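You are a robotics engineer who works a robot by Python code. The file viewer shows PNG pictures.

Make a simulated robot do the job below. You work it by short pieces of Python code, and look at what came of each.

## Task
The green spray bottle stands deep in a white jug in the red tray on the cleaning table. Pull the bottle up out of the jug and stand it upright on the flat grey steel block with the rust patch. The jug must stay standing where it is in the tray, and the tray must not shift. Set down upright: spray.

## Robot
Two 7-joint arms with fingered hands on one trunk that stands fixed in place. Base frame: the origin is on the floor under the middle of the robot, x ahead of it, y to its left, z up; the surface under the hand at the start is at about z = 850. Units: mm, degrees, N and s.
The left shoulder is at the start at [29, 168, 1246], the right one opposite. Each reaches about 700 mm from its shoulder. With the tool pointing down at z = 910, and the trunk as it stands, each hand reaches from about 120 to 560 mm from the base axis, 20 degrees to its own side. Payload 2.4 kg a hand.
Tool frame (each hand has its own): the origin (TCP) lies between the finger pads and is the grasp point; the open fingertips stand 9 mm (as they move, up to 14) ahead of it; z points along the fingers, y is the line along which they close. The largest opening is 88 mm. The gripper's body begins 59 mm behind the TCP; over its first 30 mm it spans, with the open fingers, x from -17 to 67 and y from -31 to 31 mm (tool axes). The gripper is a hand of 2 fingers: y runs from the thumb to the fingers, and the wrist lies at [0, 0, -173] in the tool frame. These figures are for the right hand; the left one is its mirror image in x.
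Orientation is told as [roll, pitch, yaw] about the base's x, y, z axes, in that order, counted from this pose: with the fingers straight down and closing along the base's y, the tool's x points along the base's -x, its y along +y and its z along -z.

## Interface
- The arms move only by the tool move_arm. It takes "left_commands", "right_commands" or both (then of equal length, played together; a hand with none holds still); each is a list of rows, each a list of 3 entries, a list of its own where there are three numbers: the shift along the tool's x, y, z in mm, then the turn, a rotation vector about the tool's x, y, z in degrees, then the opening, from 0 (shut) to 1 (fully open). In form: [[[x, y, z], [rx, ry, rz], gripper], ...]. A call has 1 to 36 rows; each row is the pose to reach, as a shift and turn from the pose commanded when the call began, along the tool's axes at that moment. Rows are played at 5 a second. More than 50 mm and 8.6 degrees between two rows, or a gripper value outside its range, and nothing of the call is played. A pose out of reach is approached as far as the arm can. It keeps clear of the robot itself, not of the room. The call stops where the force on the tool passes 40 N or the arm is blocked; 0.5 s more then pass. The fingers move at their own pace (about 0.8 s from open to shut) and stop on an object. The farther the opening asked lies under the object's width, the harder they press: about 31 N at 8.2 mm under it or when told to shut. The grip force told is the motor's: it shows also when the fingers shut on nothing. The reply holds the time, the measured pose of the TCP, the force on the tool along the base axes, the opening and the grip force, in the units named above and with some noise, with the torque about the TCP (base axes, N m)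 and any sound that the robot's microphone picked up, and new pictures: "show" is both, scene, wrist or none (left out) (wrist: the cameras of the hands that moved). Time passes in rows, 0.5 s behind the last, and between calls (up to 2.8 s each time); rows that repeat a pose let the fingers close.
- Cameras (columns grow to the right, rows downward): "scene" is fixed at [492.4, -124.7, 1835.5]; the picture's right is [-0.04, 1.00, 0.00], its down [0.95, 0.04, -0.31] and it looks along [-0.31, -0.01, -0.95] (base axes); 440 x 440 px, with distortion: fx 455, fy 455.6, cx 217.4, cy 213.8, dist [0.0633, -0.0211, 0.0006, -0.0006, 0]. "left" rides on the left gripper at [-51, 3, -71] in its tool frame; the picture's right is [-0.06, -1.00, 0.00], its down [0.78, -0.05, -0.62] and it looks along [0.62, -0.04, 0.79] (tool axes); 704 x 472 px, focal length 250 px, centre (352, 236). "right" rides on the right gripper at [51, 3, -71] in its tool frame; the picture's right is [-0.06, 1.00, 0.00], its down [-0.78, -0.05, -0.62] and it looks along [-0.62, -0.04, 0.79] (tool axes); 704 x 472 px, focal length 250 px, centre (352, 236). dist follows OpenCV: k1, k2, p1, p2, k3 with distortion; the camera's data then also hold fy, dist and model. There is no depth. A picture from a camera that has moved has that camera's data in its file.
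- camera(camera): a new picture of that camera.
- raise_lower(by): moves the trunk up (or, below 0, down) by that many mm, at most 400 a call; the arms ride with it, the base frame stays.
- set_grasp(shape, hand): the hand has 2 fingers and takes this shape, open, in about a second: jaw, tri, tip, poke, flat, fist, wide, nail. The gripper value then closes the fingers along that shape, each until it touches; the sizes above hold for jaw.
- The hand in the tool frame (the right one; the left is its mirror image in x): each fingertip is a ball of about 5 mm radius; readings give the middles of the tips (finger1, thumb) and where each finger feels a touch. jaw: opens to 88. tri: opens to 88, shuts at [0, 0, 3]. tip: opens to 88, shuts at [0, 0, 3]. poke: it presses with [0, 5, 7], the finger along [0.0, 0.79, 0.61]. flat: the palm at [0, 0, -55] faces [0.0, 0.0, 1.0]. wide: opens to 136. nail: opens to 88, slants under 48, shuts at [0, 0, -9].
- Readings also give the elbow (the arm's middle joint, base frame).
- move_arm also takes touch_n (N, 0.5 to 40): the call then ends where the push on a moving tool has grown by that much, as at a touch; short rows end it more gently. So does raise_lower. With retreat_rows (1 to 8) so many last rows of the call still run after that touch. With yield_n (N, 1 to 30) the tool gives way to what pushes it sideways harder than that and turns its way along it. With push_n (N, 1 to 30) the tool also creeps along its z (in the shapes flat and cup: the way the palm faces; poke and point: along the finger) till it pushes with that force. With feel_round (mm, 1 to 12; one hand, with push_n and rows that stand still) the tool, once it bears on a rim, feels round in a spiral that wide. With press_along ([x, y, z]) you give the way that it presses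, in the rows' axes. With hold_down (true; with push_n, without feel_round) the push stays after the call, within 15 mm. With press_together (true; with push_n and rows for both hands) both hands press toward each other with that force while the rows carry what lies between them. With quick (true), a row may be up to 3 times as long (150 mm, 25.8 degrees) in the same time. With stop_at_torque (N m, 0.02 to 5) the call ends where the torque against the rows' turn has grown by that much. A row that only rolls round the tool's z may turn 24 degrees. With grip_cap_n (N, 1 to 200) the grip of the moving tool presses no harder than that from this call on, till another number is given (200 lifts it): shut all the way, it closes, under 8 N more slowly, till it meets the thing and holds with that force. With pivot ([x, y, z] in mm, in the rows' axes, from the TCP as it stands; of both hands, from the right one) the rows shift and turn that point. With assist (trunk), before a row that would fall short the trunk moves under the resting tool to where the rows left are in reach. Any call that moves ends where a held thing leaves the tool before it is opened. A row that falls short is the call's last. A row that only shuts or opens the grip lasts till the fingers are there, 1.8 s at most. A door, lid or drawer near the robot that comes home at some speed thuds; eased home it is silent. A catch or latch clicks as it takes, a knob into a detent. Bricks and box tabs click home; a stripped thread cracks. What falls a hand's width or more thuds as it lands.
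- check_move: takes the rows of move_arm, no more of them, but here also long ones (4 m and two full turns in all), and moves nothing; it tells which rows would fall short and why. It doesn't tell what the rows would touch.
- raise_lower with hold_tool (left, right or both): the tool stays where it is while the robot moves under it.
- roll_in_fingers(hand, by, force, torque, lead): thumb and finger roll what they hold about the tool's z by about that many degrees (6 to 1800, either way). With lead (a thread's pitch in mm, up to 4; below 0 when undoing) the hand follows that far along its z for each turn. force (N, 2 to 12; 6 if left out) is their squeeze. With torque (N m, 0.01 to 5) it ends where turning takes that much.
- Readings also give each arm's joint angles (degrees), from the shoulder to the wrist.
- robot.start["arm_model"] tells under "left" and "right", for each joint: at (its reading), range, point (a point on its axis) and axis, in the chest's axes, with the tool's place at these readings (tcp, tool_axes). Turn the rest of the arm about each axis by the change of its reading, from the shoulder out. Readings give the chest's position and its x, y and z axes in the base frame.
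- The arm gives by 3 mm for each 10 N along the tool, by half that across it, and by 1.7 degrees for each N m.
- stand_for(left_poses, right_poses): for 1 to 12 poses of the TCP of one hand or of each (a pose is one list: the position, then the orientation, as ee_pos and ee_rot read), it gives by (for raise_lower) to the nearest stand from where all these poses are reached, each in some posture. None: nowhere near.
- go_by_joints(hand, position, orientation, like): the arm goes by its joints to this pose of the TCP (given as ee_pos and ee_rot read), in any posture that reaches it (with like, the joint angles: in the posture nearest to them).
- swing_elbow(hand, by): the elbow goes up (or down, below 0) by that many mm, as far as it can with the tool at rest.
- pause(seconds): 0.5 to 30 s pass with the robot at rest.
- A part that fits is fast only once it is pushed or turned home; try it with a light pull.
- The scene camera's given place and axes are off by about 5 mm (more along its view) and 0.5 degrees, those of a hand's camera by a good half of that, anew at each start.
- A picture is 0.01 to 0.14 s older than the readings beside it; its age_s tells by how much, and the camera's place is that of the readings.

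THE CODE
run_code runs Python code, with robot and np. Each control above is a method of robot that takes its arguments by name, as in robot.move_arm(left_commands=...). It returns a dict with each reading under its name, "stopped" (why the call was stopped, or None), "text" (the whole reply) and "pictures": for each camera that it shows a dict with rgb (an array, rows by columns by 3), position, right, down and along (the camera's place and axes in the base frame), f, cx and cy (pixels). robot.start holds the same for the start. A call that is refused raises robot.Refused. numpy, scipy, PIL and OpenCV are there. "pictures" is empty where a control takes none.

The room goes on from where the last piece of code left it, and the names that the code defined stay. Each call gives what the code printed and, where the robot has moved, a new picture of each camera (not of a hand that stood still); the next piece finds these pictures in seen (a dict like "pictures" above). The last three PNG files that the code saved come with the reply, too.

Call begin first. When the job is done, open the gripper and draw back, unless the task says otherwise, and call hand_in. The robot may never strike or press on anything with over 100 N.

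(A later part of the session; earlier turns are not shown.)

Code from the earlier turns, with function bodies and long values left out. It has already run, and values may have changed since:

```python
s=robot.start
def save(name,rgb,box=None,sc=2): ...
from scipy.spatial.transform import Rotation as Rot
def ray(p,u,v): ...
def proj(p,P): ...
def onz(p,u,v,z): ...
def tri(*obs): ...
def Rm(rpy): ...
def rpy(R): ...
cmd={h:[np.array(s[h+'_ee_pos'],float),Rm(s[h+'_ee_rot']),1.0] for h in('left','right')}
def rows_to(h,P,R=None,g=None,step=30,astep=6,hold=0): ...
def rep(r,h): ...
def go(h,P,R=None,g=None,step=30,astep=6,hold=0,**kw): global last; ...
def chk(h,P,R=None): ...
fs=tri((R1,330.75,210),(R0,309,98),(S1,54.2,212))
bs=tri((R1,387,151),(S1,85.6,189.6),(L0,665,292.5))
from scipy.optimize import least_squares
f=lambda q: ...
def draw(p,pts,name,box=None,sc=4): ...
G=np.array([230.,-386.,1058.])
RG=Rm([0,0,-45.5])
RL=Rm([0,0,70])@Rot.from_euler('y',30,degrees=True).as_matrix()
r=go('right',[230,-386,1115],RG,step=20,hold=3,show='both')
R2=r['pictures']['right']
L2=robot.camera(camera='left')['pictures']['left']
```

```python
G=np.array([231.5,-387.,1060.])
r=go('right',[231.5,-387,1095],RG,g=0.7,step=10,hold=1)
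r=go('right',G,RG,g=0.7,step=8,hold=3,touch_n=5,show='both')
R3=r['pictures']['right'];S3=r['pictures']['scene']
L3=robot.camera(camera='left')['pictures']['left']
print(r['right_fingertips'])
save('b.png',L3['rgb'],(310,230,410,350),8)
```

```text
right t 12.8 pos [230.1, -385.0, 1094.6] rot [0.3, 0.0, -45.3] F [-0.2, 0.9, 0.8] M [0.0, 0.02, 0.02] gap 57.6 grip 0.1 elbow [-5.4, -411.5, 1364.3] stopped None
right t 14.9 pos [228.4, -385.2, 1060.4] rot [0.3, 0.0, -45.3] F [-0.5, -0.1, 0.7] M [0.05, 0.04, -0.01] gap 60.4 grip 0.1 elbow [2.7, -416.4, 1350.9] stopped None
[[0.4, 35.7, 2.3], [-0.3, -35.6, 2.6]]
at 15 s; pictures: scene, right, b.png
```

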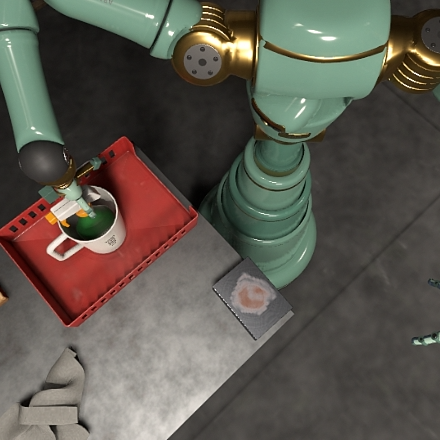

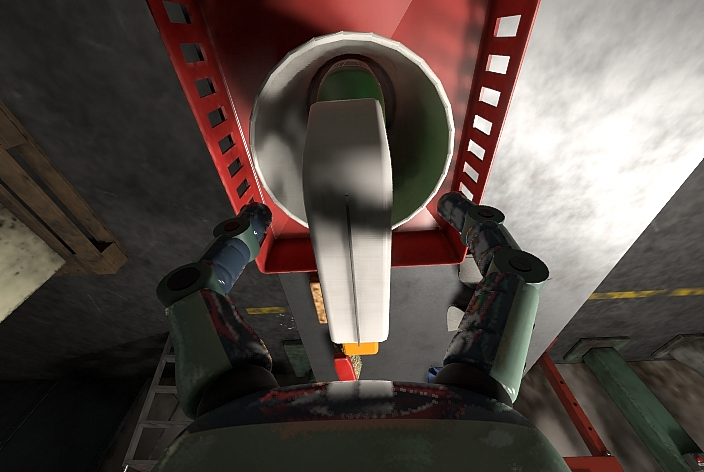

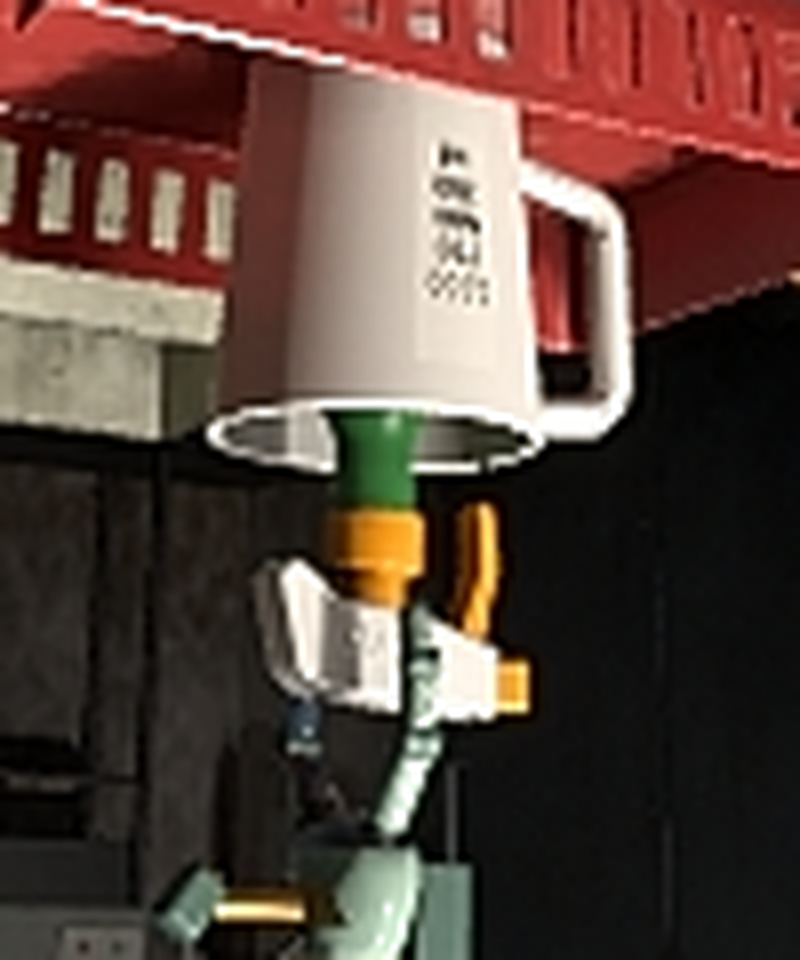

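```python
G=np.array([234.,-389.,1060.])
r=go('right',G,RG,g=0.5,hold=2)
r0=robot.pause(seconds=1.0);rep(r0,'right')
r=go('right',G,RG,g=0.0,hold=3,show='both')
print(r['text'])
R4=r['pictures']['right'];S4=r['pictures']['scene']
L4=robot.camera(camera='left')['pictures']['left']
save('b.png',L4['rgb'],(310,230,410,350),8)
```

```text
right t 16.0 pos [231.7, -388.4, 1061.0] rot [0.3, 0.0, -45.3] F [0.7, -0.6, 0.3] M [0.0, 0.02, 0.0] gap 38.2 grip 0.0 elbow [6.6, -418.5, 1348.9] stopped None
right t 17.0 pos [231.7, -388.4, 1061.0] rot [0.3, 0.0, -45.3] F [0.4, 0.1, 0.0] M [-0.03, 0.01, 0.0] gap 43.9 grip 0.1 elbow [6.6, -418.5, 1348.9] stopped None
right t 19.5 pos [230.8, -387.7, 1060.6] rot [0.3, 0.0, -45.3] F [-0.6, -0.8, -0.4] M [0.0, -0.03, 0.01] gap 20.4 grip 30.4 elbow [5.9, -419.8, 1347.7] stopped None
t: 19.5
left_ee_pos: [399.1, 200.1, 1091.7]
left_ee_rot: [0.1, 29.8, 70.1]
left_wrist_force: [-0.4, -0.8, -0.4]
left_mean force: [-0.09, -0.1, 0.01]
left_moment: [-0.03, 0.02, -0.04]
left_finger_gap: 88.0
left_gripper_force: 0.1
left_shape: jaw
left_fingertips: [[0.2, 49.7, 3.4], [0.2, -50.6, 3.3]]
left_joint angles: [85.0, 57.8, -80.2, 88.2, -64.6, 88.1, 10.4]
left_elbow: [196.3, 378.7, 1229.4]
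right_ee_pos: [230.8, -387.7, 1060.6]
right_ee_rot: [0.3, 0.0, -45.3]
right_wrist_force: [-0.6, -0.8, -0.4]
right_mean force: [-0.04, -0.12, -0.06]
right_moment: [0.0, -0.03, 0.01]
right_finger_gap: 20.4
right_gripper_force: 30.4
right_shape: jaw
right_fingertips: [[-0.3, 14.9, 3.8], [-0.3, -12.9, 1.6]]
right_touch: [[-0.3, 12.9, 2.7], [0.0, -11.1, 1.2]]
right_joint angles: [25.4, 116.3, -45.0, 123.0, 101.7, -61.2, -29.9]
right_elbow: [5.9, -419.8, 1347.7]
right joints allow a turn about the tool's z of: [230.0, -140.0]
trunk travel left (down, up): [-475.0, 375.0]
chest position: [12.0, -1.5, 1246.2]
chest axes: [[0.9992, 0.0, -0.0392], [0.0, 1.0, 0.0007], [0.0392, -0.0007, 0.9992]]
at 19 s; pictures: scene, right, b.png
```

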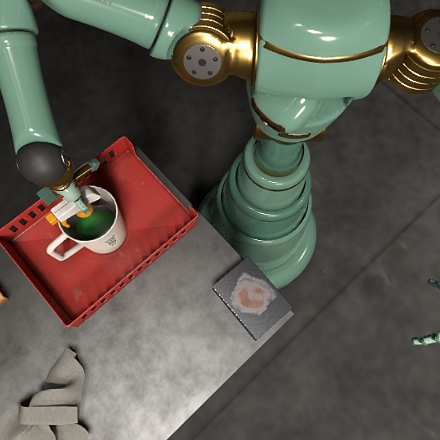

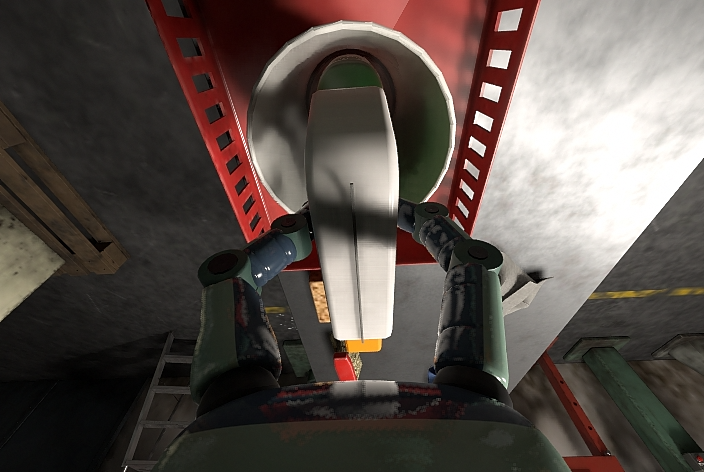

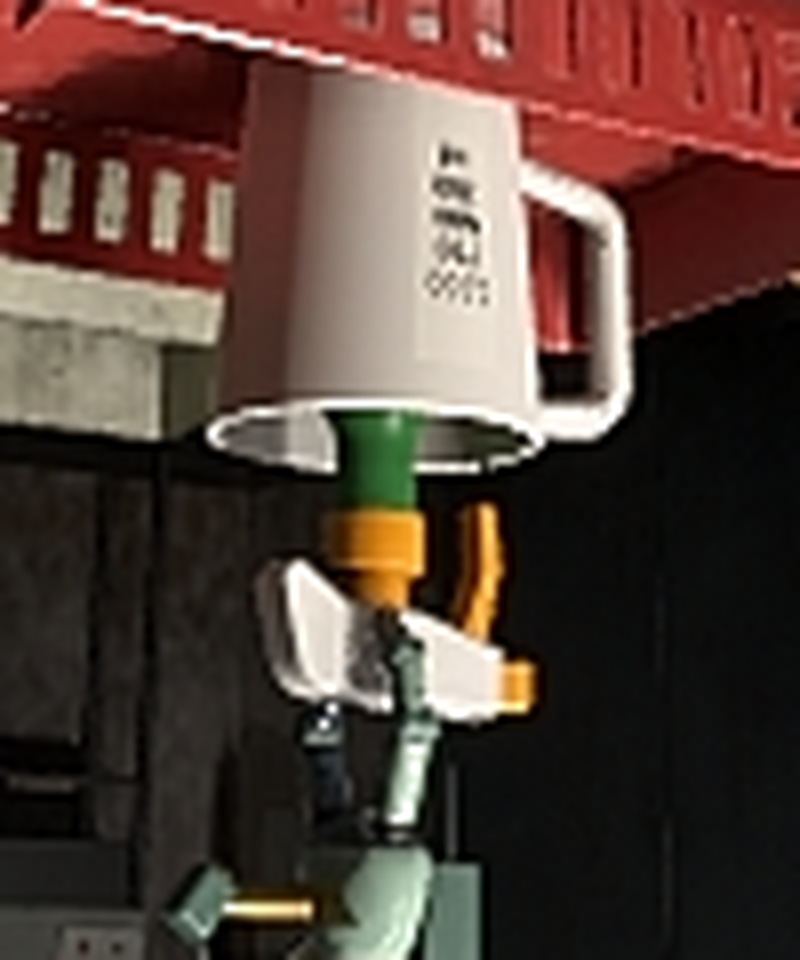

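```python
r=go('right',G+[0,0,20],RG,step=4,hold=4,show='both')
print(r['right_mean force'],r['right_touch'],r['right_fingertips'])
R5=r['pictures']['right'];S5=r['pictures']['scene']
L5=robot.camera(camera='left')['pictures']['left']
save('b.png',L5['rgb'],(310,230,410,350),8)
```

```text
right t 22.0 pos [232.1, -388.2, 1079.2] rot [0.3, 0.0, -45.3] F [0.7, -0.6, -5.0] M [0.03, -0.02, -0.02] gap 20.3 grip 31.0 elbow [-1.4, -412.7, 1356.0] stopped None
[0.09, -0.15, -5.1] [[-0.5, 13.3, 3.2], [0.0, -11.5, 2.8]] [[-0.3, 14.9, 3.8], [-0.3, -12.9, 1.6]]
at 22 s; pictures: scene, right, b.png
```

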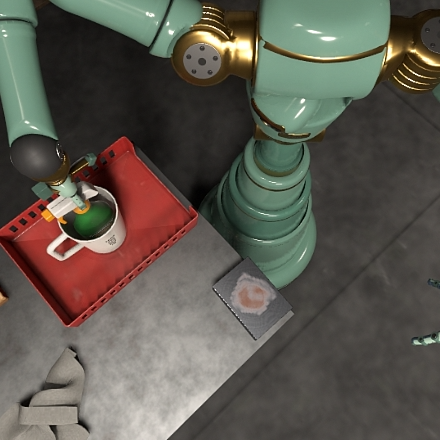

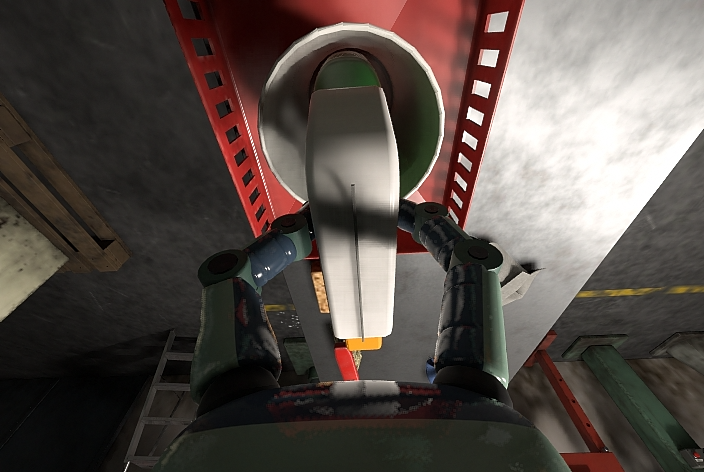

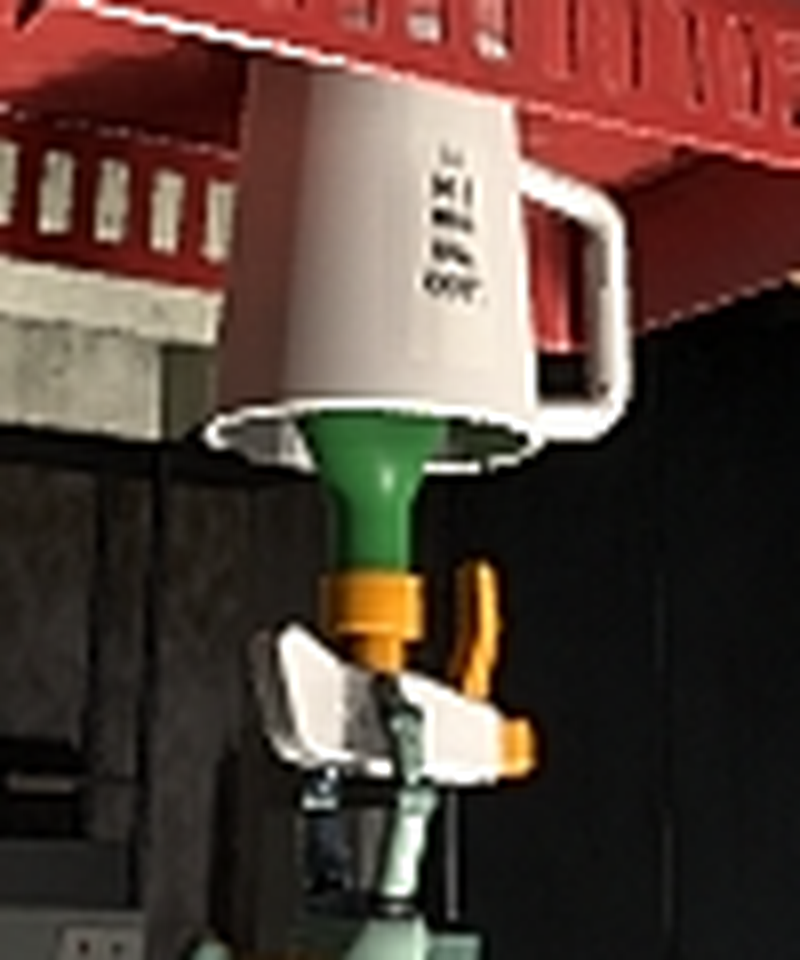

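```python
chk('right',G+[0,0,185],RG)
r=go('right',G+[0,0,90],RG,step=7,hold=3,show='both')
print(r['right_mean force'],r['right_touch'],r['right_fingertips'])
L6=robot.camera(camera='left')['pictures']['left']
save('b.png',L6['rgb'],(310,230,410,390),6)
```

```text
every row is in reach
right fingertips at the last pose, as now bent (base frame): [[242.0, -378.0, 1243.0], [222.0, -397.0, 1244.0]]
right t 24.6 pos [233.2, -388.7, 1150.5] rot [0.3, 0.0, -45.3] F [-0.2, 0.7, -4.7] M [-0.01, 0.0, -0.02] gap 20.3 grip 30.5 elbow [-17.6, -400.3, 1373.1] stopped None
[-0.05, -0.21, -4.88] [[0.1, 12.5, 3.7], [-0.4, -10.9, 1.4]] [[-0.3, 14.9, 3.8], [-0.3, -12.9, 1.6]]
at 25 s; pictures: scene, right, b.png
```

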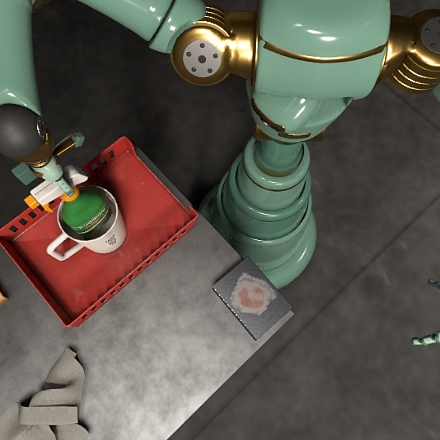

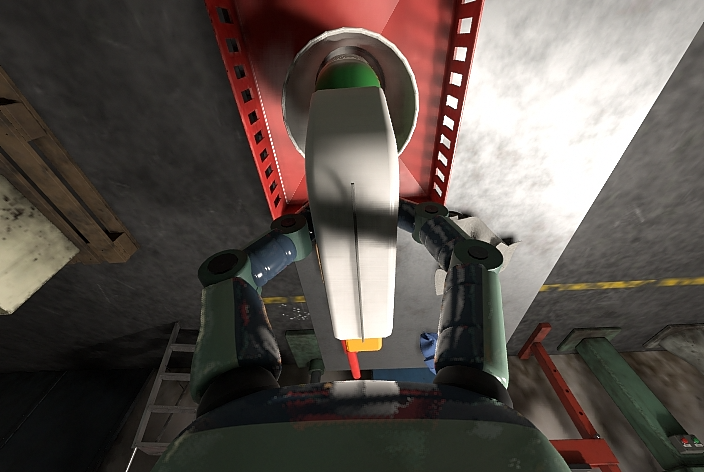

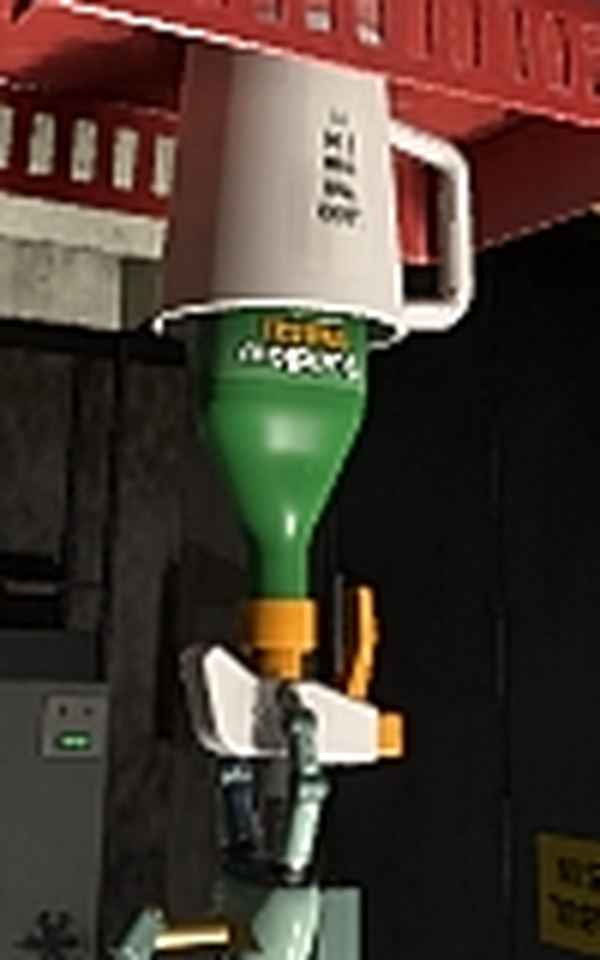

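```python
r=go('right',G+[-1,0,185],RG,step=8,hold=3,show='both')
print(r['right_mean force'],r['right_touch'],r['right_joint angles'])
L7=robot.camera(camera='left')['pictures']['left']
save('b.png',L7['rgb'],(310,230,410,410),6)
RP=Rm([0,0,42.6])
chk('right',[363,-57,1245],RP)
chk('right',[300,-230,1245],Rm([0,0,-5]))
```

```text
right t 27.7 pos [231.0, -387.7, 1246.1] rot [0.3, 0.0, -45.3] F [-0.6, -0.1, -4.5] M [-0.01, -0.01, 0.01] gap 20.6 grip 31.1 elbow [-23.6, -384.4, 1398.4] stopped None
[0.33, 0.1, -5.35] [[0.6, 12.7, 3.2], [0.4, -10.8, 2.2]] [30.2, 128.4, -19.1, 110.1, 126.2, -90.6, -40.1]
right hand would fall short: row 15 (row 15: joint 2 at its end (1 is at the shoulder); short by 22.0 mm and 6.0 degrees; another posture of the arm reaches the last pose; with assist the robot looks for a place from which the rows are in reach)
right fingertips at the last pose, as now bent (base frame): [[351.0, -46.0, 1243.0], [369.0, -66.0, 1244.0]]
every row is in reach
right fingertips at the last pose, as now bent (base frame): [[299.0, -215.0, 1243.0], [296.0, -242.0, 1244.0]]
at 28 s; pictures: scene, right, b.png
```

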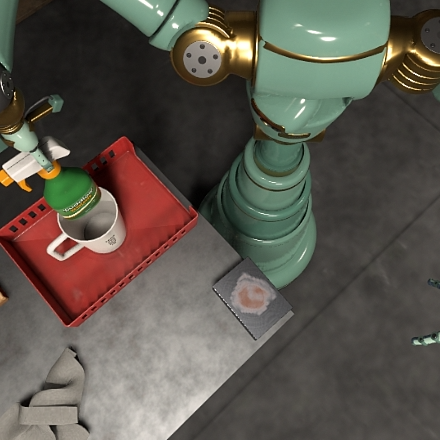

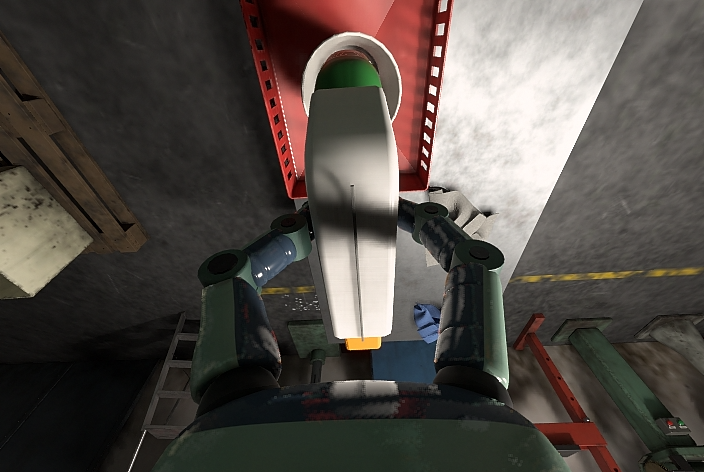

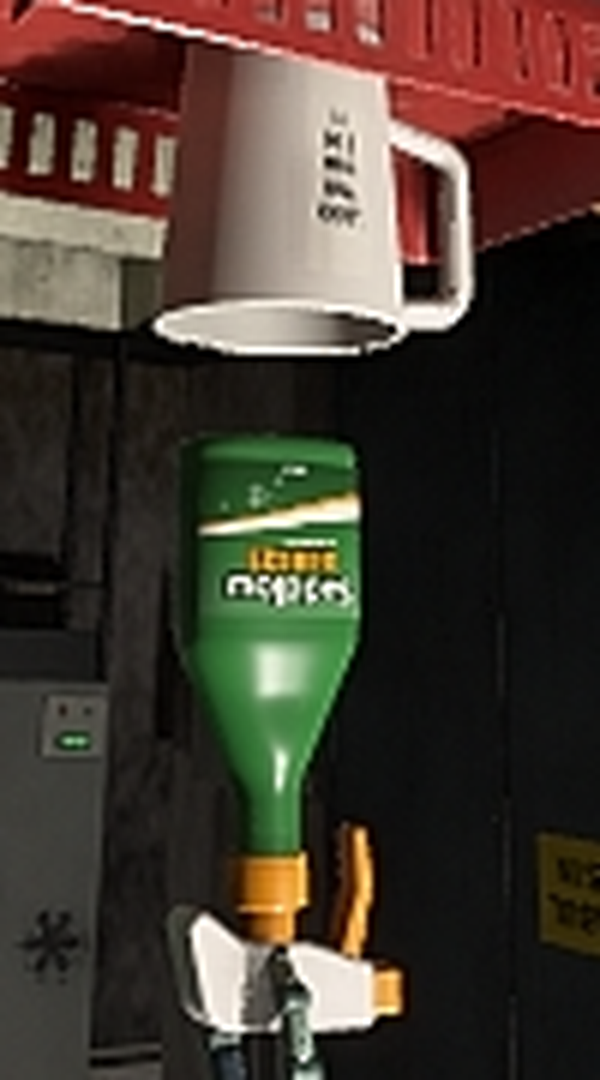

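```python
r=go('right',[310,-220,1243],Rm([0,0,-5]),step=11,astep=3,hold=2)
print(r['right_joint angles'])
for yaw in(0,20,42.6):
    chk('right',[363,-57,1140],Rm([0,0,yaw]))
    chk('right',[363,-57,1088],Rm([0,0,yaw]))
```

```text
right t 32.2 pos [307.1, -219.8, 1244.6] rot [-0.1, 0.0, -5.1] F [-0.8, -0.1, -5.0] M [-0.03, 0.01, 0.01] gap 21.4 grip 30.9 elbow [91.3, -352.6, 1434.5] stopped None
[-9.2, 133.7, 28.2, 114.6, 133.4, -82.1, -47.6]
right hand would fall short: row 7 (row 7: joint 1, 2 at its end (1 is at the shoulder); short by 8.0 mm and 0.0 degrees; another posture of the arm reaches the last pose; with assist the robot looks for a place from which the rows are in reach)
right fingertips at the last pose, as now bent (base frame): [[361.0, -42.0, 1139.0], [361.0, -70.0, 1139.0]]
right hand would fall short: row 8 (row 8: joint 1, 2 at its end (1 is at the shoulder); short by 18.0 mm and 0.0 degrees; another posture of the arm reaches the last pose; with assist the robot looks for a place from which the rows are in reach)
right fingertips at the last pose, as now bent (base frame): [[361.0, -42.0, 1087.0], [361.0, -70.0, 1087.0]]
right hand would fall short: row 7 (row 7: joint 1, 2 at its end (1 is at the shoulder); short by 8.0 mm and 1.0 degrees; another posture of the arm reaches the last pose; with assist the robot looks for a place from which the rows are in reach)
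right fingertips at the last pose, as now bent (base frame): [[356.0, -43.0, 1139.0], [366.0, -69.0, 1139.0]]
right hand would fall short: row 8 (row 8: joint 1, 2 at its end (1 is at the shoulder); short by 18.0 mm and 2.0 degrees; another posture of the arm reaches the last pose; with assist the robot looks for a place from which the rows are in reach)
right fingertips at the last pose, as now bent (base frame): [[356.0, -43.0, 1087.0], [366.0, -70.0, 1087.0]]
right hand would fall short: row 8 (row 8: joint 1, 2 at its end (1 is at the shoulder); short by 9.0 mm and 2.0 degrees; another posture of the arm reaches the last pose; with assist the robot looks for a place from which the rows are in reach)
right fingertips at the last pose, as now bent (base frame): [[351.0, -46.0, 1139.0], [370.0, -67.0, 1139.0]]
right hand would fall short: row 8 (row 8: joint 1, 2 at its end (1 is at the shoulder); short by 18.0 mm and 3.0 degrees; another posture of the arm reaches the last pose; with assist the robot looks for a place from which the rows are in reach)
right fingertips at the last pose, as now bent (base frame): [[351.0, -46.0, 1087.0], [370.0, -67.0, 1087.0]]
at 32 s; pictures: scene, right
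```

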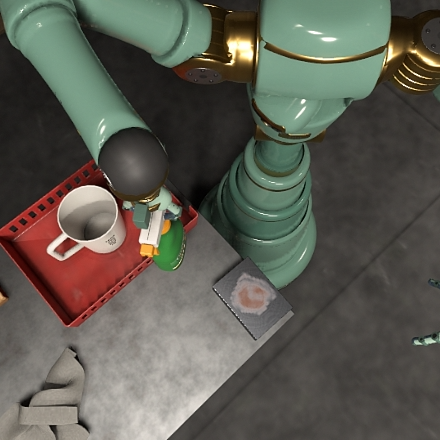

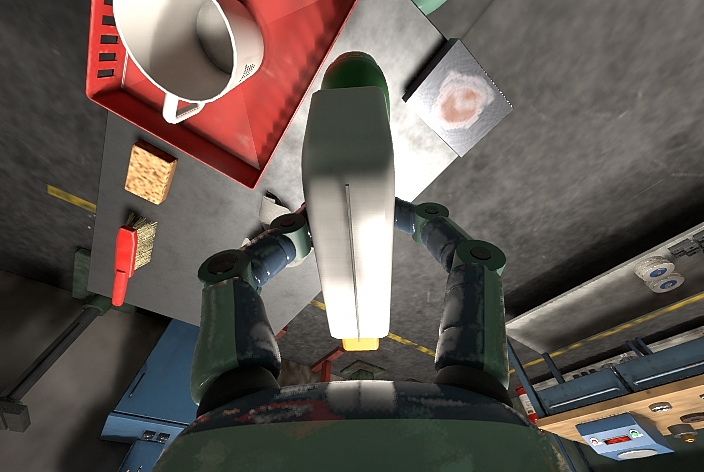

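```python
r=robot.pause(seconds=1.5);rep(r,'right');print(r['right_touch'],r['right_fingertips'])
r=robot.swing_elbow(hand='right',by=-60);print(r['text'])
for yaw in(0,42.6):
    chk('right',[363,-57,1088],Rm([0,0,yaw]))
```

```text
right t 33.7 pos [307.1, -219.9, 1244.6] rot [-0.1, -0.1, -5.2] F [-0.4, 0.1, -5.4] M [-0.05, 0.03, 0.0] gap 21.4 grip 31.0 elbow [90.4, -354.1, 1432.3] stopped None
[[0.1, 12.0, 2.2], [0.2, -11.6, 1.4]] [[0.0, 13.8, 2.3], [-0.4, -13.5, 1.9]]
t: 34.9
left_ee_pos: [399.0, 200.6, 1091.7]
left_ee_rot: [0.0, 29.8, 70.1]
left_wrist_force: [0.0, -0.2, 0.7]
left_moment: [0.0, 0.04, 0.02]
left_finger_gap: 88.0
left_gripper_force: 0.2
left_shape: jaw
left_fingertips: [[0.2, 49.7, 3.4], [0.2, -50.6, 3.3]]
left_joint angles: [85.2, 58.1, -80.1, 88.6, -64.5, 88.2, 10.6]
left_elbow: [195.7, 385.8, 1231.7]
right_ee_pos: [306.9, -220.1, 1244.6]
right_ee_rot: [-0.1, -0.1, -5.2]
right_wrist_force: [0.0, -0.3, -5.2]
right_moment: [-0.02, 0.01, -0.01]
right_finger_gap: 21.4
right_gripper_force: 31.1
right_shape: jaw
right_fingertips: [[0.0, 13.8, 2.3], [-0.4, -13.5, 1.9]]
right_touch: [[-0.6, 12.1, 2.4], [0.2, -12.4, 2.0]]
right_joint angles: [-27.8, 120.9, 55.7, 114.6, 122.9, -96.7, -36.3]
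right_elbow: [122.9, -387.3, 1373.5]
trunk travel left (down, up): [-475.0, 375.0]
chest position: [13.2, -0.8, 1244.8]
chest axes: [[0.9992, 0.0, -0.0402], [0.0, 1.0, 0.0002], [0.0402, -0.0002, 0.9992]]
right hand would fall short: row 8 (row 8: joint 1, 2 at its end (1 is at the shoulder); short by 18.0 mm and 0.0 degrees; another posture of the arm reaches the last pose; with assist the robot looks for a place from which the rows are in reach)
right fingertips at the last pose, as now bent (base frame): [[361.0, -42.0, 1087.0], [361.0, -70.0, 1087.0]]
right hand would fall short: row 8 (row 8: joint 1, 2 at its end (1 is at the shoulder); short by 18.0 mm and 3.0 degrees; another posture of the arm reaches the last pose; with assist the robot looks for a place from which the rows are in reach)
right fingertips at the last pose, as now bent (base frame): [[351.0, -46.0, 1087.0], [370.0, -67.0, 1087.0]]
at 35 s; pictures: scene
```

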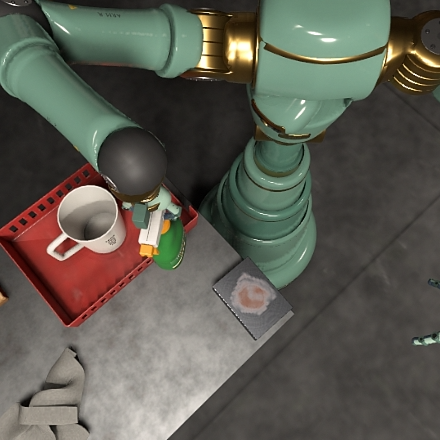

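```python
AM=s['arm_model']['right']
lo,hi=np.array(AM['range']).T
st=robot.pause(seconds=0.5)
def chest(r): return np.array(r['chest position']),np.array(r['chest axes']).T
def fk(q,ch=None):
    cp,cR=ch or chest(st)
    R=np.eye(3);t=np.zeros(3);el=None
    for i in range(7):
        a=np.array(AM['axis'][i]);a=a/np.linalg.norm(a);p=np.array(AM['point'][i])
        if i==3: el=R@p+t
        Ri=Rot.from_rotvec(a*np.radians(q[i]-AM['at'][i])).as_matrix()
        t=t+R@(p-Ri@p);R=R@Ri
    return cp+cR@(R@np.array(AM['tcp'])+t),cR@R@np.array(AM['tool_axes']).T,cp+cR@el
q0=np.array(st['right_joint angles'])
P,R,e=fk(q0);print(P,rpy(R),e,st['right_ee_pos'],st['right_elbow'])
def ik(P,R,like,w=0.02,ch=None):
    def f(q):
        p,r,_=fk(q,ch)
        return np.r_[p-P,5*Rot.from_matrix(R.T@r).as_rotvec(degrees=True),w*(q-like)]
    o=least_squares(f,np.clip(like,lo+1,hi-1),bounds=(lo,hi))
    return o.x,np.linalg.norm(o.fun[:6])
for yaw in(0,42.6):
  for z in(1088,1140,1243):
    print(yaw,z,'same',*ik([363,-57,z],Rm([0,0,yaw]),q0),'other',*ik([363,-57,z],Rm([0,0,yaw]),np.array([90,30,-70,100,90,-90,-20])))
# where can the arm cross q2=90 with the tool upright?
for P in([230,-330,1243],[200,-370,1243],[220,-390,1243],[240,-400,1243],[220,-330,1243],[220,-280,1200],[250,-280,1160]):
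    def f(x):
        q=np.r_[x[0],90,x[1:]];p,r,_=fk(q)
        return np.r_[p-P,5*Rot.from_matrix(Rm([0,0,-5]).T@r).as_rotvec(degrees=True),0.01*x[0]]
    o=least_squares(f,[0,30,110,110,-100,-40]);print(P,o.x,np.linalg.norm(o.fun[:6]))
```

```text
[ 303.  -218.8 1245.2] [-0.2 -0.2 -5.2] [ 121.8 -387.1 1374.3] [307.5, -220.4, 1244.2] [120.6, -390.3, 1374.2]
0 1088 same [-66.  147.   67.4 110.6 103.9 -73.1 -17.9] 12.788002113199461 other [ 86.6  32.3 -79.7 107.8  87.7 -98.3 -15.1] 0.0017134210500785905
0 1140 same [-66.  147.   77.5 107.3 107.3 -83.9 -18.5] 5.887704390027371 other [  92.5   31.3  -76.   106.    94.3 -103.4  -14.8] 0.0016202773115393757
0 1243 same [-60.5 147.   90.   99.5 115.3 -98.9 -21.1] 15.185158844369473 other [ 104.7   27.   -70.    95.6  104.8 -113.9  -16.2] 0.003397516587004626
42.6 1088 same [-66.  147.   67.4 110.6 103.9 -73.1 -60.5] 12.799137430993529 other [ 87.   32.4 -80.2 107.8  88.  -97.9 -57.7] 0.004357878129210983
42.6 1140 same [-66.  147.   77.5 107.3 107.3 -83.9 -61.1] 5.899399470326092 other [  91.8   31.1  -75.1  105.9   93.9 -104.1  -57.4] 0.004509441179888792
42.6 1243 same [-60.5 147.   90.   99.5 115.3 -98.9 -63.7] 15.198749347744954 other [ 103.5   26.6  -68.4   95.6  104.  -115.   -58.5] 0.006637959827055841
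[230, -330, 1243] [ -55.1   98.   120.5  113.6 -123.5  -47.1] 6.992608210873337
[200, -370, 1243] [  52.4   -6.   113.9  112.  -131.5  -53. ] 24.747541589816866
[220, -390, 1243] [  45.6   -2.1  108.   105.5 -130.3  -61.4] 16.390200570094738
[240, -400, 1243] [  24.4   16.7  104.9  101.9 -127.8  -66. ] 4.331861338182308
[220, -330, 1243] [  -7.4   51.6  121.3  115.1 -124.7  -45.7] 0.8947575678114766
[220, -280, 1200] [ -29.8   66.   134.1  115.2 -113.3  -35.5] 3.983417660727106
[250, -280, 1160] [ -66.    90.2  133.   105.4 -104.9  -39.8] 9.344263167992949
at 35 s; pictures: scene
```

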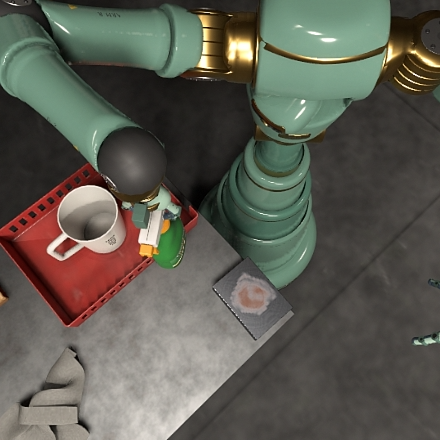

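```python
chk('right',[335,-150,1235],Rm([0,0,10]))
r=go('right',[335,-150,1235],Rm([0,0,10]),step=8,astep=2,hold=2)
r=robot.raise_lower(by=-80);print(r['text'])
st=r
for h in cmd: cmd[h][0]=cmd[h][0]+[0,0,-80]
q0=np.array(r['right_joint angles'])
for z in(1088,1120,1150):
    print(z,*ik([363,-57,z],Rm([0,0,42]),q0))
    chk('right',[363,-57,z],Rm([0,0,42]))
L8=robot.camera(camera='left')['pictures']['left']
```

```text
every row is in reach
right fingertips at the last pose, as now bent (base frame): [[330.0, -135.0, 1234.0], [335.0, -163.0, 1234.0]]
right t 37.9 pos [332.4, -149.9, 1235.9] rot [-0.2, -0.1, 9.9] F [0.5, 0.0, -6.0] M [0.01, -0.03, -0.01] gap 21.4 grip 30.9 elbow [165.7, -340.2, 1399.5] stopped None
t: 39.5
left_ee_pos: [398.6, 202.3, 1012.8]
left_ee_rot: [0.0, 29.8, 70.1]
left_wrist_force: [-0.3, -0.3, 0.2]
left_moment: [0.0, -0.02, -0.01]
left_finger_gap: 88.0
left_gripper_force: 0.1
left_shape: jaw
left_fingertips: [[0.2, 49.7, 3.4], [0.2, -50.6, 3.3]]
left_joint angles: [73.0, 57.0, -60.7, 91.0, -71.8, 95.0, 14.4]
left_elbow: [196.9, 379.9, 1119.1]
right_ee_pos: [331.0, -149.3, 1156.1]
right_ee_rot: [-0.2, 0.0, 9.9]
right_wrist_force: [0.3, -0.3, -4.8]
right_moment: [-0.01, 0.01, 0.01]
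right_finger_gap: 21.4
right_gripper_force: 30.5
right_shape: jaw
right_fingertips: [[0.0, 13.8, 2.3], [-0.4, -13.5, 1.9]]
right_touch: [[-0.3, 12.4, 2.9], [0.6, -12.0, 1.3]]
right_joint angles: [-25.2, 138.3, 49.3, 112.5, 130.8, -82.3, -48.2]
right_elbow: [154.0, -332.2, 1342.0]
trunk travel left (down, up): [-395.0, 455.0]
chest position: [20.7, -0.6, 1167.4]
chest axes: [[0.9977, 0.0, -0.0684], [0.0, 1.0, -0.0002], [0.0684, 0.0002, 0.9977]]
1088 [-66.  147.   85.  106.7 108.  -90.7 -58.8] 2.043749139883583
right hand would fall short: row 6 (row 6: joint 1, 2 at its end (1 is at the shoulder); short by 6.0 mm and 2.0 degrees; another posture of the arm reaches the last pose; with assist the robot looks for a place from which the rows are in reach)
right fingertips at the last pose, as now bent (base frame): [[351.0, -46.0, 1087.0], [370.0, -67.0, 1087.0]]
1120 [-64.9 147.   89.9 104.5 110.3 -95.9 -59.4] 4.931385833499364
right hand would fall short: row 6 (row 6: joint 2 at its end (1 is at the shoulder); short by 9.0 mm and 2.0 degrees; another posture of the arm reaches the last pose; with assist the robot looks for a place from which the rows are in reach)
right fingertips at the last pose, as now bent (base frame): [[351.0, -46.0, 1119.0], [370.0, -67.0, 1119.0]]
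1150 [-60.5 147.   90.  102.1 114.2 -97.8 -61. ] 9.39136252989925
right hand would fall short: row 6 (row 6: joint 2 at its end (1 is at the shoulder); short by 14.0 mm and 5.0 degrees; another posture of the arm reaches the last pose; with assist the robot looks for a place from which the rows are in reach)
right fingertips at the last pose, as now bent (base frame): [[351.0, -46.0, 1149.0], [370.0, -67.0, 1149.0]]
at 39 s; pictures: scene, right, left
```

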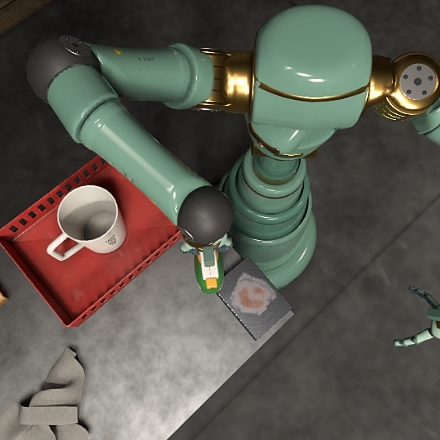

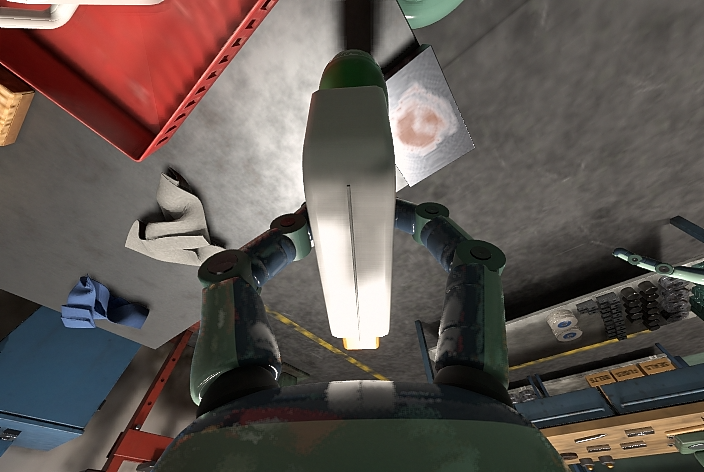

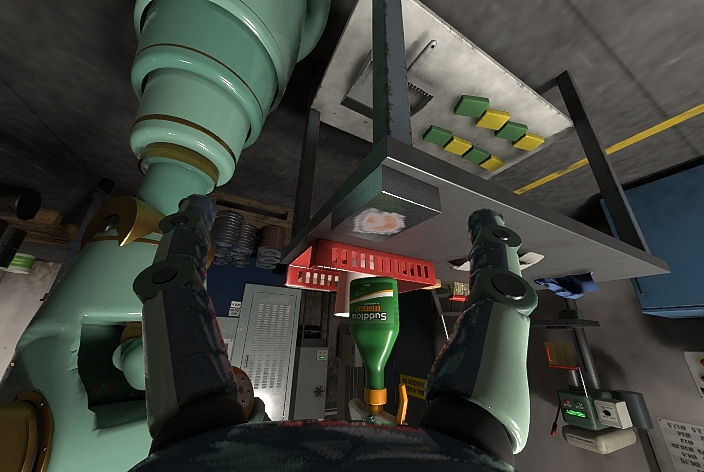

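```python
RP=Rm([0,0,42])
chk('right',[354,-70,1115],RP)
chk('right',[356,-66,1088],RP)
chk('right',[354,-70,1150],RP)
r=go('right',[345,-100,1125],Rm([0,0,32]),step=7,astep=2.5)
r=go('right',[354,-70,1115],RP,step=5,astep=2,hold=4,show='both')
print(r['right_joint angles'],r['right_touch'])
R9=r['pictures']['right'];S9=r['pictures']['scene']
L9=robot.camera(camera='left')['pictures']['left']
P=np.array(r['right_ee_pos'])
blk=np.array([[347,-139.5,885],[446,-48.4,885],[381,28,885],[279,-68,885]])
draw(L9,[P-[0,0,k] for k in range(0,240,10)]+list(blk),'b.png',(300,160,480,440),4)
draw(R9,[P-[0,0,k] for k in range(0,240,10)]+list(blk),'a.png',(230,0,480,200),4)
```

```text
every row is in reach
right fingertips at the last pose, as now bent (base frame): [[342.0, -59.0, 1114.0], [361.0, -80.0, 1114.0]]
every row is in reach
right fingertips at the last pose, as now bent (base frame): [[344.0, -55.0, 1087.0], [363.0, -76.0, 1087.0]]
every row is in reach
right fingertips at the last pose, as now bent (base frame): [[342.0, -59.0, 1149.0], [361.0, -80.0, 1149.0]]
right t 41.6 pos [344.3, -98.6, 1125.2] rot [-0.1, 0.1, 31.9] F [-0.6, -0.2, -5.0] M [-0.01, -0.02, 0.03] gap 21.4 grip 31.1 elbow [206.3, -310.6, 1319.7] stopped None
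right t 43.9 pos [352.1, -69.4, 1115.1] rot [0.1, -0.1, 41.9] F [-0.3, -0.7, -5.4] M [-0.01, 0.02, 0.03] gap 21.4 grip 31.2 elbow [237.2, -296.8, 1295.7] stopped None
[-50.7, 146.5, 73.3, 108.2, 118.9, -85.2, -62.7] [[0.6, 12.1, 2.0], [-0.5, -11.9, 1.4]]
at 44 s; pictures: scene, right, b.png, a.png
```

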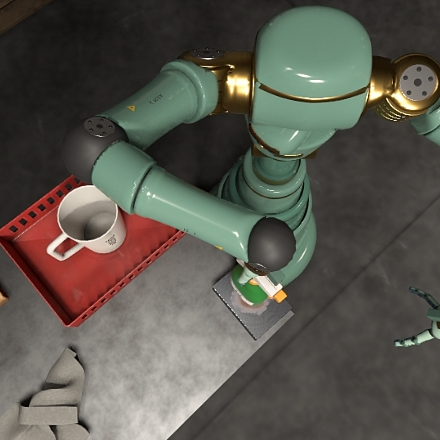

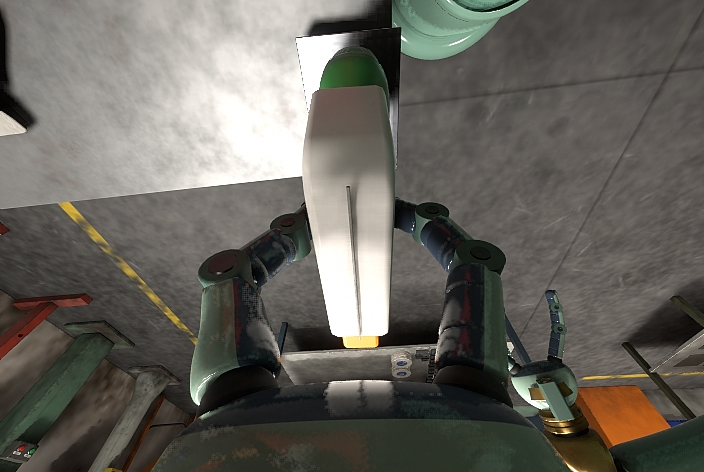

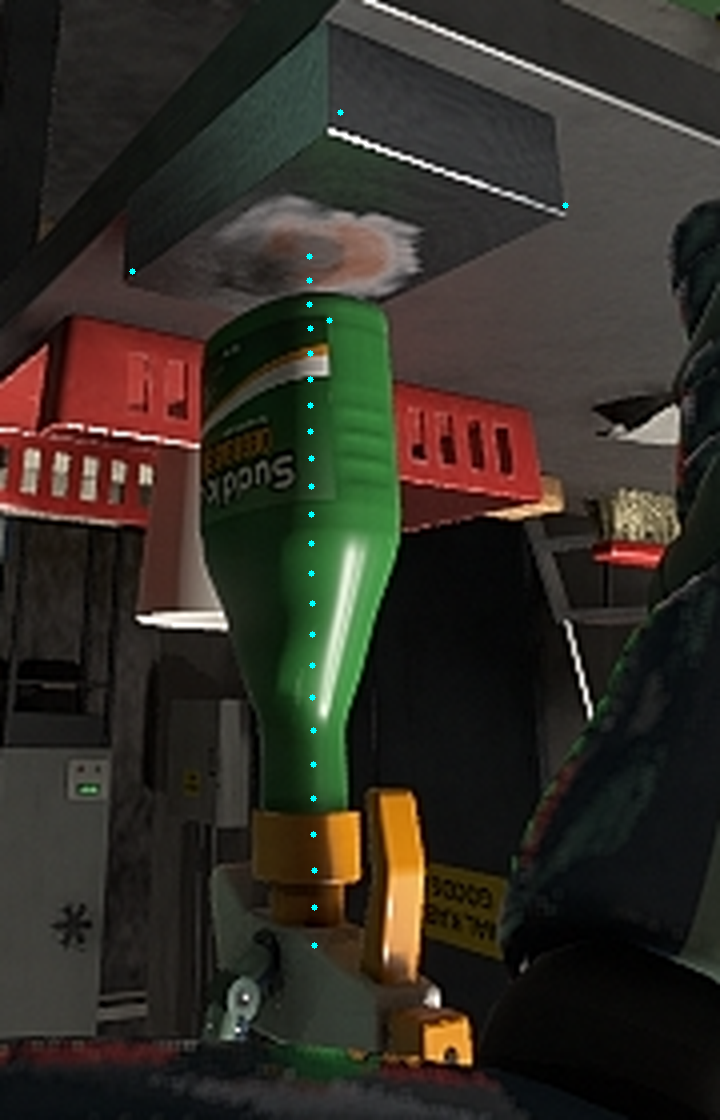

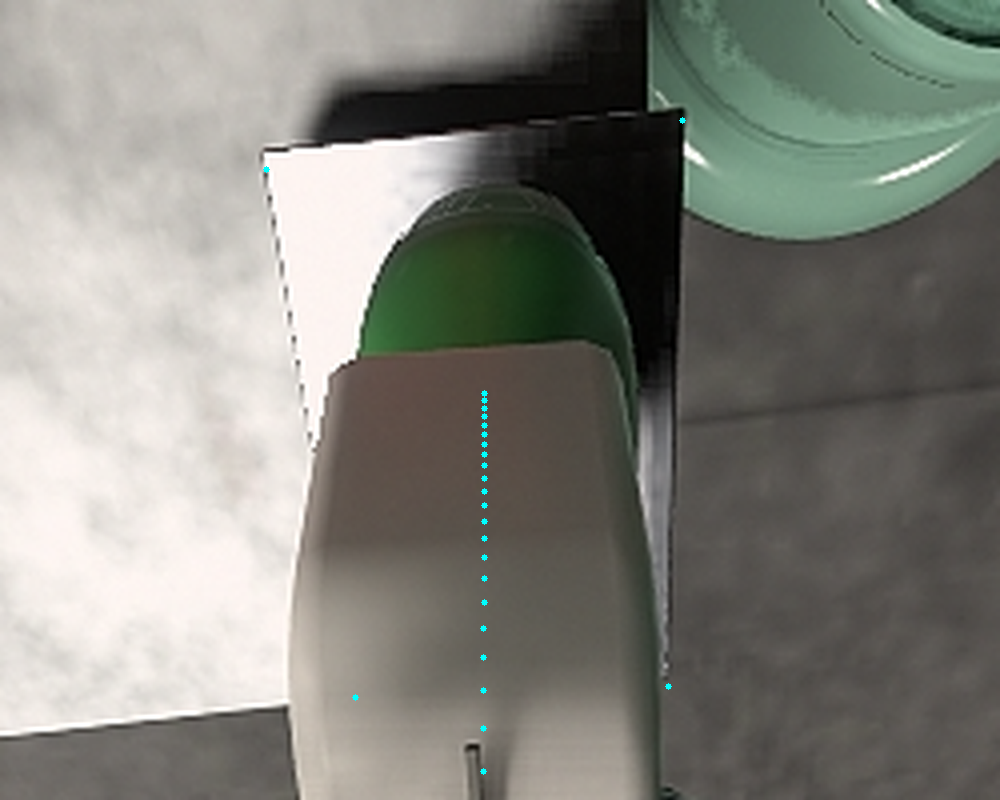

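```python
r=go('right',[356.5,-66,1104],RP,step=4,hold=3)
print(r['right_mean force'],r['right_joint angles'])
chk('right',[356.5,-66,1082],RP)
r=go('right',[356.5,-66,1082],RP,step=1.2,touch_n=3.5)
r=robot.pause(seconds=1.0);rep(r,'right');print(r['right_mean force'],r['right_joint angles'])
L10=robot.camera(camera='left')['pictures']['left']
save('b.png',L10['rgb'],(300,160,480,440),4)
```

```text
right t 45.2 pos [353.6, -64.9, 1106.3] rot [0.1, -0.1, 41.9] F [0.6, -0.6, -4.9] M [0.0, -0.03, -0.02] gap 21.4 grip 30.4 elbow [246.6, -293.6, 1282.4] stopped None
[0.03, 0.2, -5.17] [-55.1, 146.6, 76.7, 108.6, 115.7, -86.3, -60.5]
every row is in reach
right fingertips at the last pose, as now bent (base frame): [[345.0, -55.0, 1081.0], [364.0, -76.0, 1081.0]]
t: 48.5
left_ee_pos: [399.1, 201.8, 1012.3]
left_ee_rot: [0.1, 29.9, 70.1]
left_wrist_force: [-0.1, -0.4, -0.3]
left_moment: [-0.01, 0.03, 0.02]
left_finger_gap: 88.0
left_gripper_force: 0.1
left_shape: jaw
left_fingertips: [[0.2, 49.7, 3.4], [0.2, -50.6, 3.3]]
left_joint angles: [73.1, 57.0, -60.8, 90.9, -71.8, 95.1, 14.3]
left_elbow: [197.4, 382.1, 1121.7]
right_ee_pos: [353.9, -65.5, 1093.0]
right_ee_rot: [0.0, 0.1, 41.7]
right_wrist_force: [0.2, 0.6, -4.3]
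right_moment: [0.03, -0.01, -0.01]
right_finger_gap: 22.3
right_gripper_force: 31.2
right_shape: jaw
right_fingertips: [[0.4, 15.0, 2.3], [-0.1, -12.1, 2.7]]
right_touch: [[-0.4, 12.6, 1.6], [0.7, -10.8, 2.7]]
right_joint angles: [-57.3, 146.2, 76.8, 109.8, 113.5, -85.4, -59.6]
right_elbow: [249.8, -298.3, 1277.2]
right joints allow a turn about the tool's z of: [230.0, -110.0]
trunk travel left (down, up): [-395.0, 455.0]
chest position: [20.4, 0.8, 1166.4]
chest axes: [[0.9976, 0.0, -0.0691], [0.0, 1.0, -0.0006], [0.0691, 0.0006, 0.9976]]
stopped in row 14 (right hand): the force on the tool changed by as much as was asked; the commanded pose now lies on the row's line, as far along as the tool got
right t 48.5 pos [353.9, -65.5, 1093.0] rot [0.0, 0.1, 41.7] F [0.2, 0.6, -4.3] M [0.03, -0.01, -0.01] gap 22.3 grip 31.2 elbow [249.8, -298.3, 1277.2] stopped stopped in row 14 (right hand): the force on the tool changed by as much as was asked; the commanded pose now lies on the row's line, as far along as the tool got
right t 49.5 pos [354.3, -65.7, 1093.1] rot [0.2, -0.1, 42.0] F [0.4, -0.5, -4.1] M [-0.02, -0.01, 0.01] gap 22.3 grip 30.9 elbow [249.8, -298.3, 1277.2] stopped None
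[-0.37, -0.22, -4.23] [-57.3, 146.1, 76.8, 109.8, 113.5, -85.4, -59.7]
at 49 s; pictures: scene, right, b.png
```

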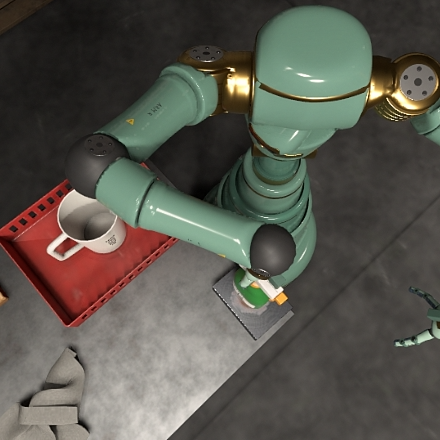

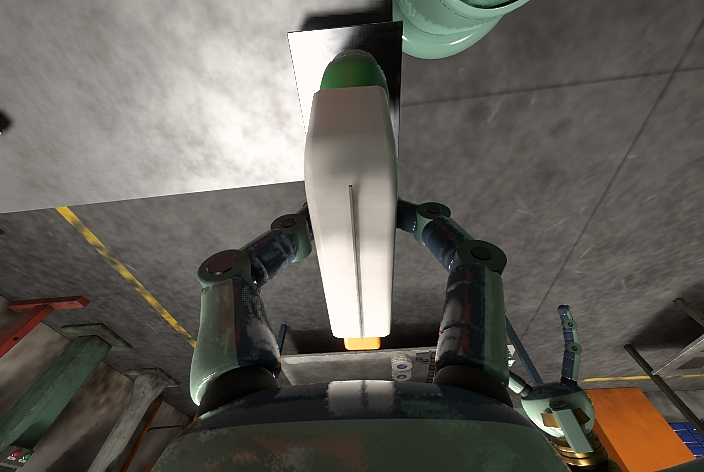

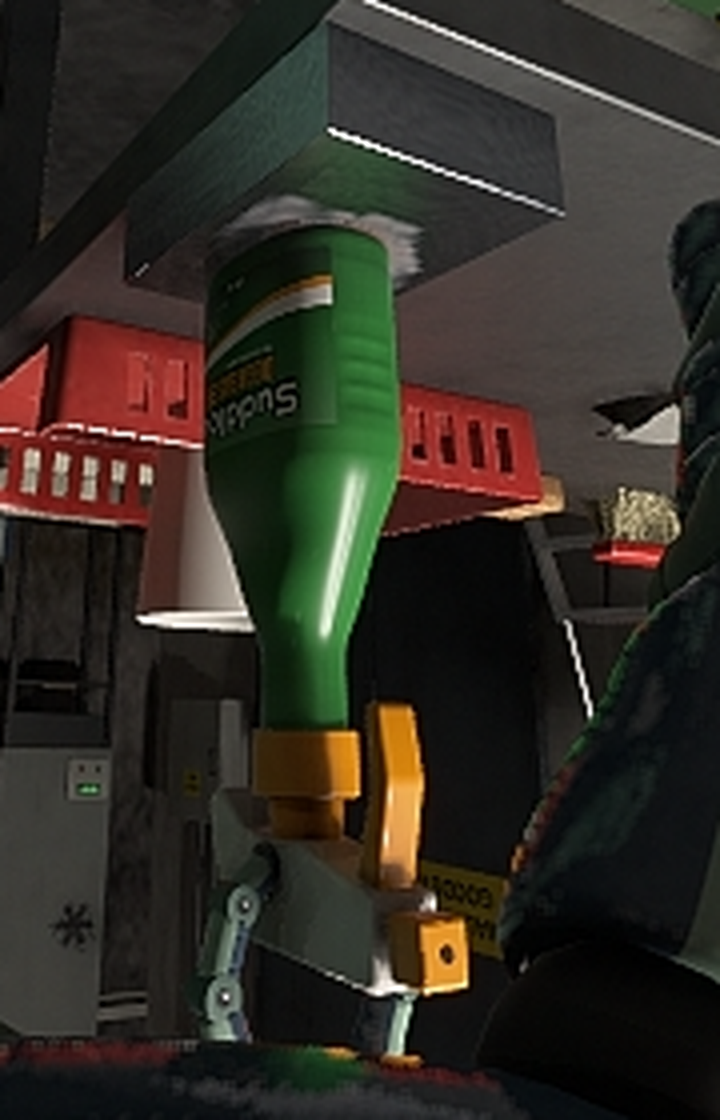

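```python
for i in range(4):
    r=robot.move_arm(right_commands=[[[0,0,0.8],[0,0,0],0.0]]*4)
    rep(r,'right');print(r['right_mean force'])
    if r['right_mean force'][2]>-0.8: break
```

```text
right t 50.3 pos [354.3, -65.7, 1093.0] rot [0.2, -0.1, 42.0] F [0.0, 0.6, -4.5] M [-0.02, 0.01, -0.02] gap 22.3 grip 30.8 elbow [249.8, -298.3, 1277.2] stopped None
[-0.36, -0.35, -3.92]
right t 51.2 pos [353.6, -63.1, 1092.1] rot [0.2, -0.1, 42.0] F [-0.4, 0.1, -1.4] M [0.02, 0.02, 0.02] gap 22.4 grip 31.6 elbow [249.8, -298.3, 1277.2] stopped None
[-0.37, 0.01, -2.29]
right t 52.1 pos [353.8, -63.5, 1091.7] rot [0.2, -0.1, 42.0] F [-0.5, -0.4, 0.9] M [0.02, 0.01, 0.01] gap 22.3 grip 31.2 elbow [249.7, -296.7, 1275.0] stopped None
[-0.94, -0.37, 0.37]
at 52 s; pictures: scene
```

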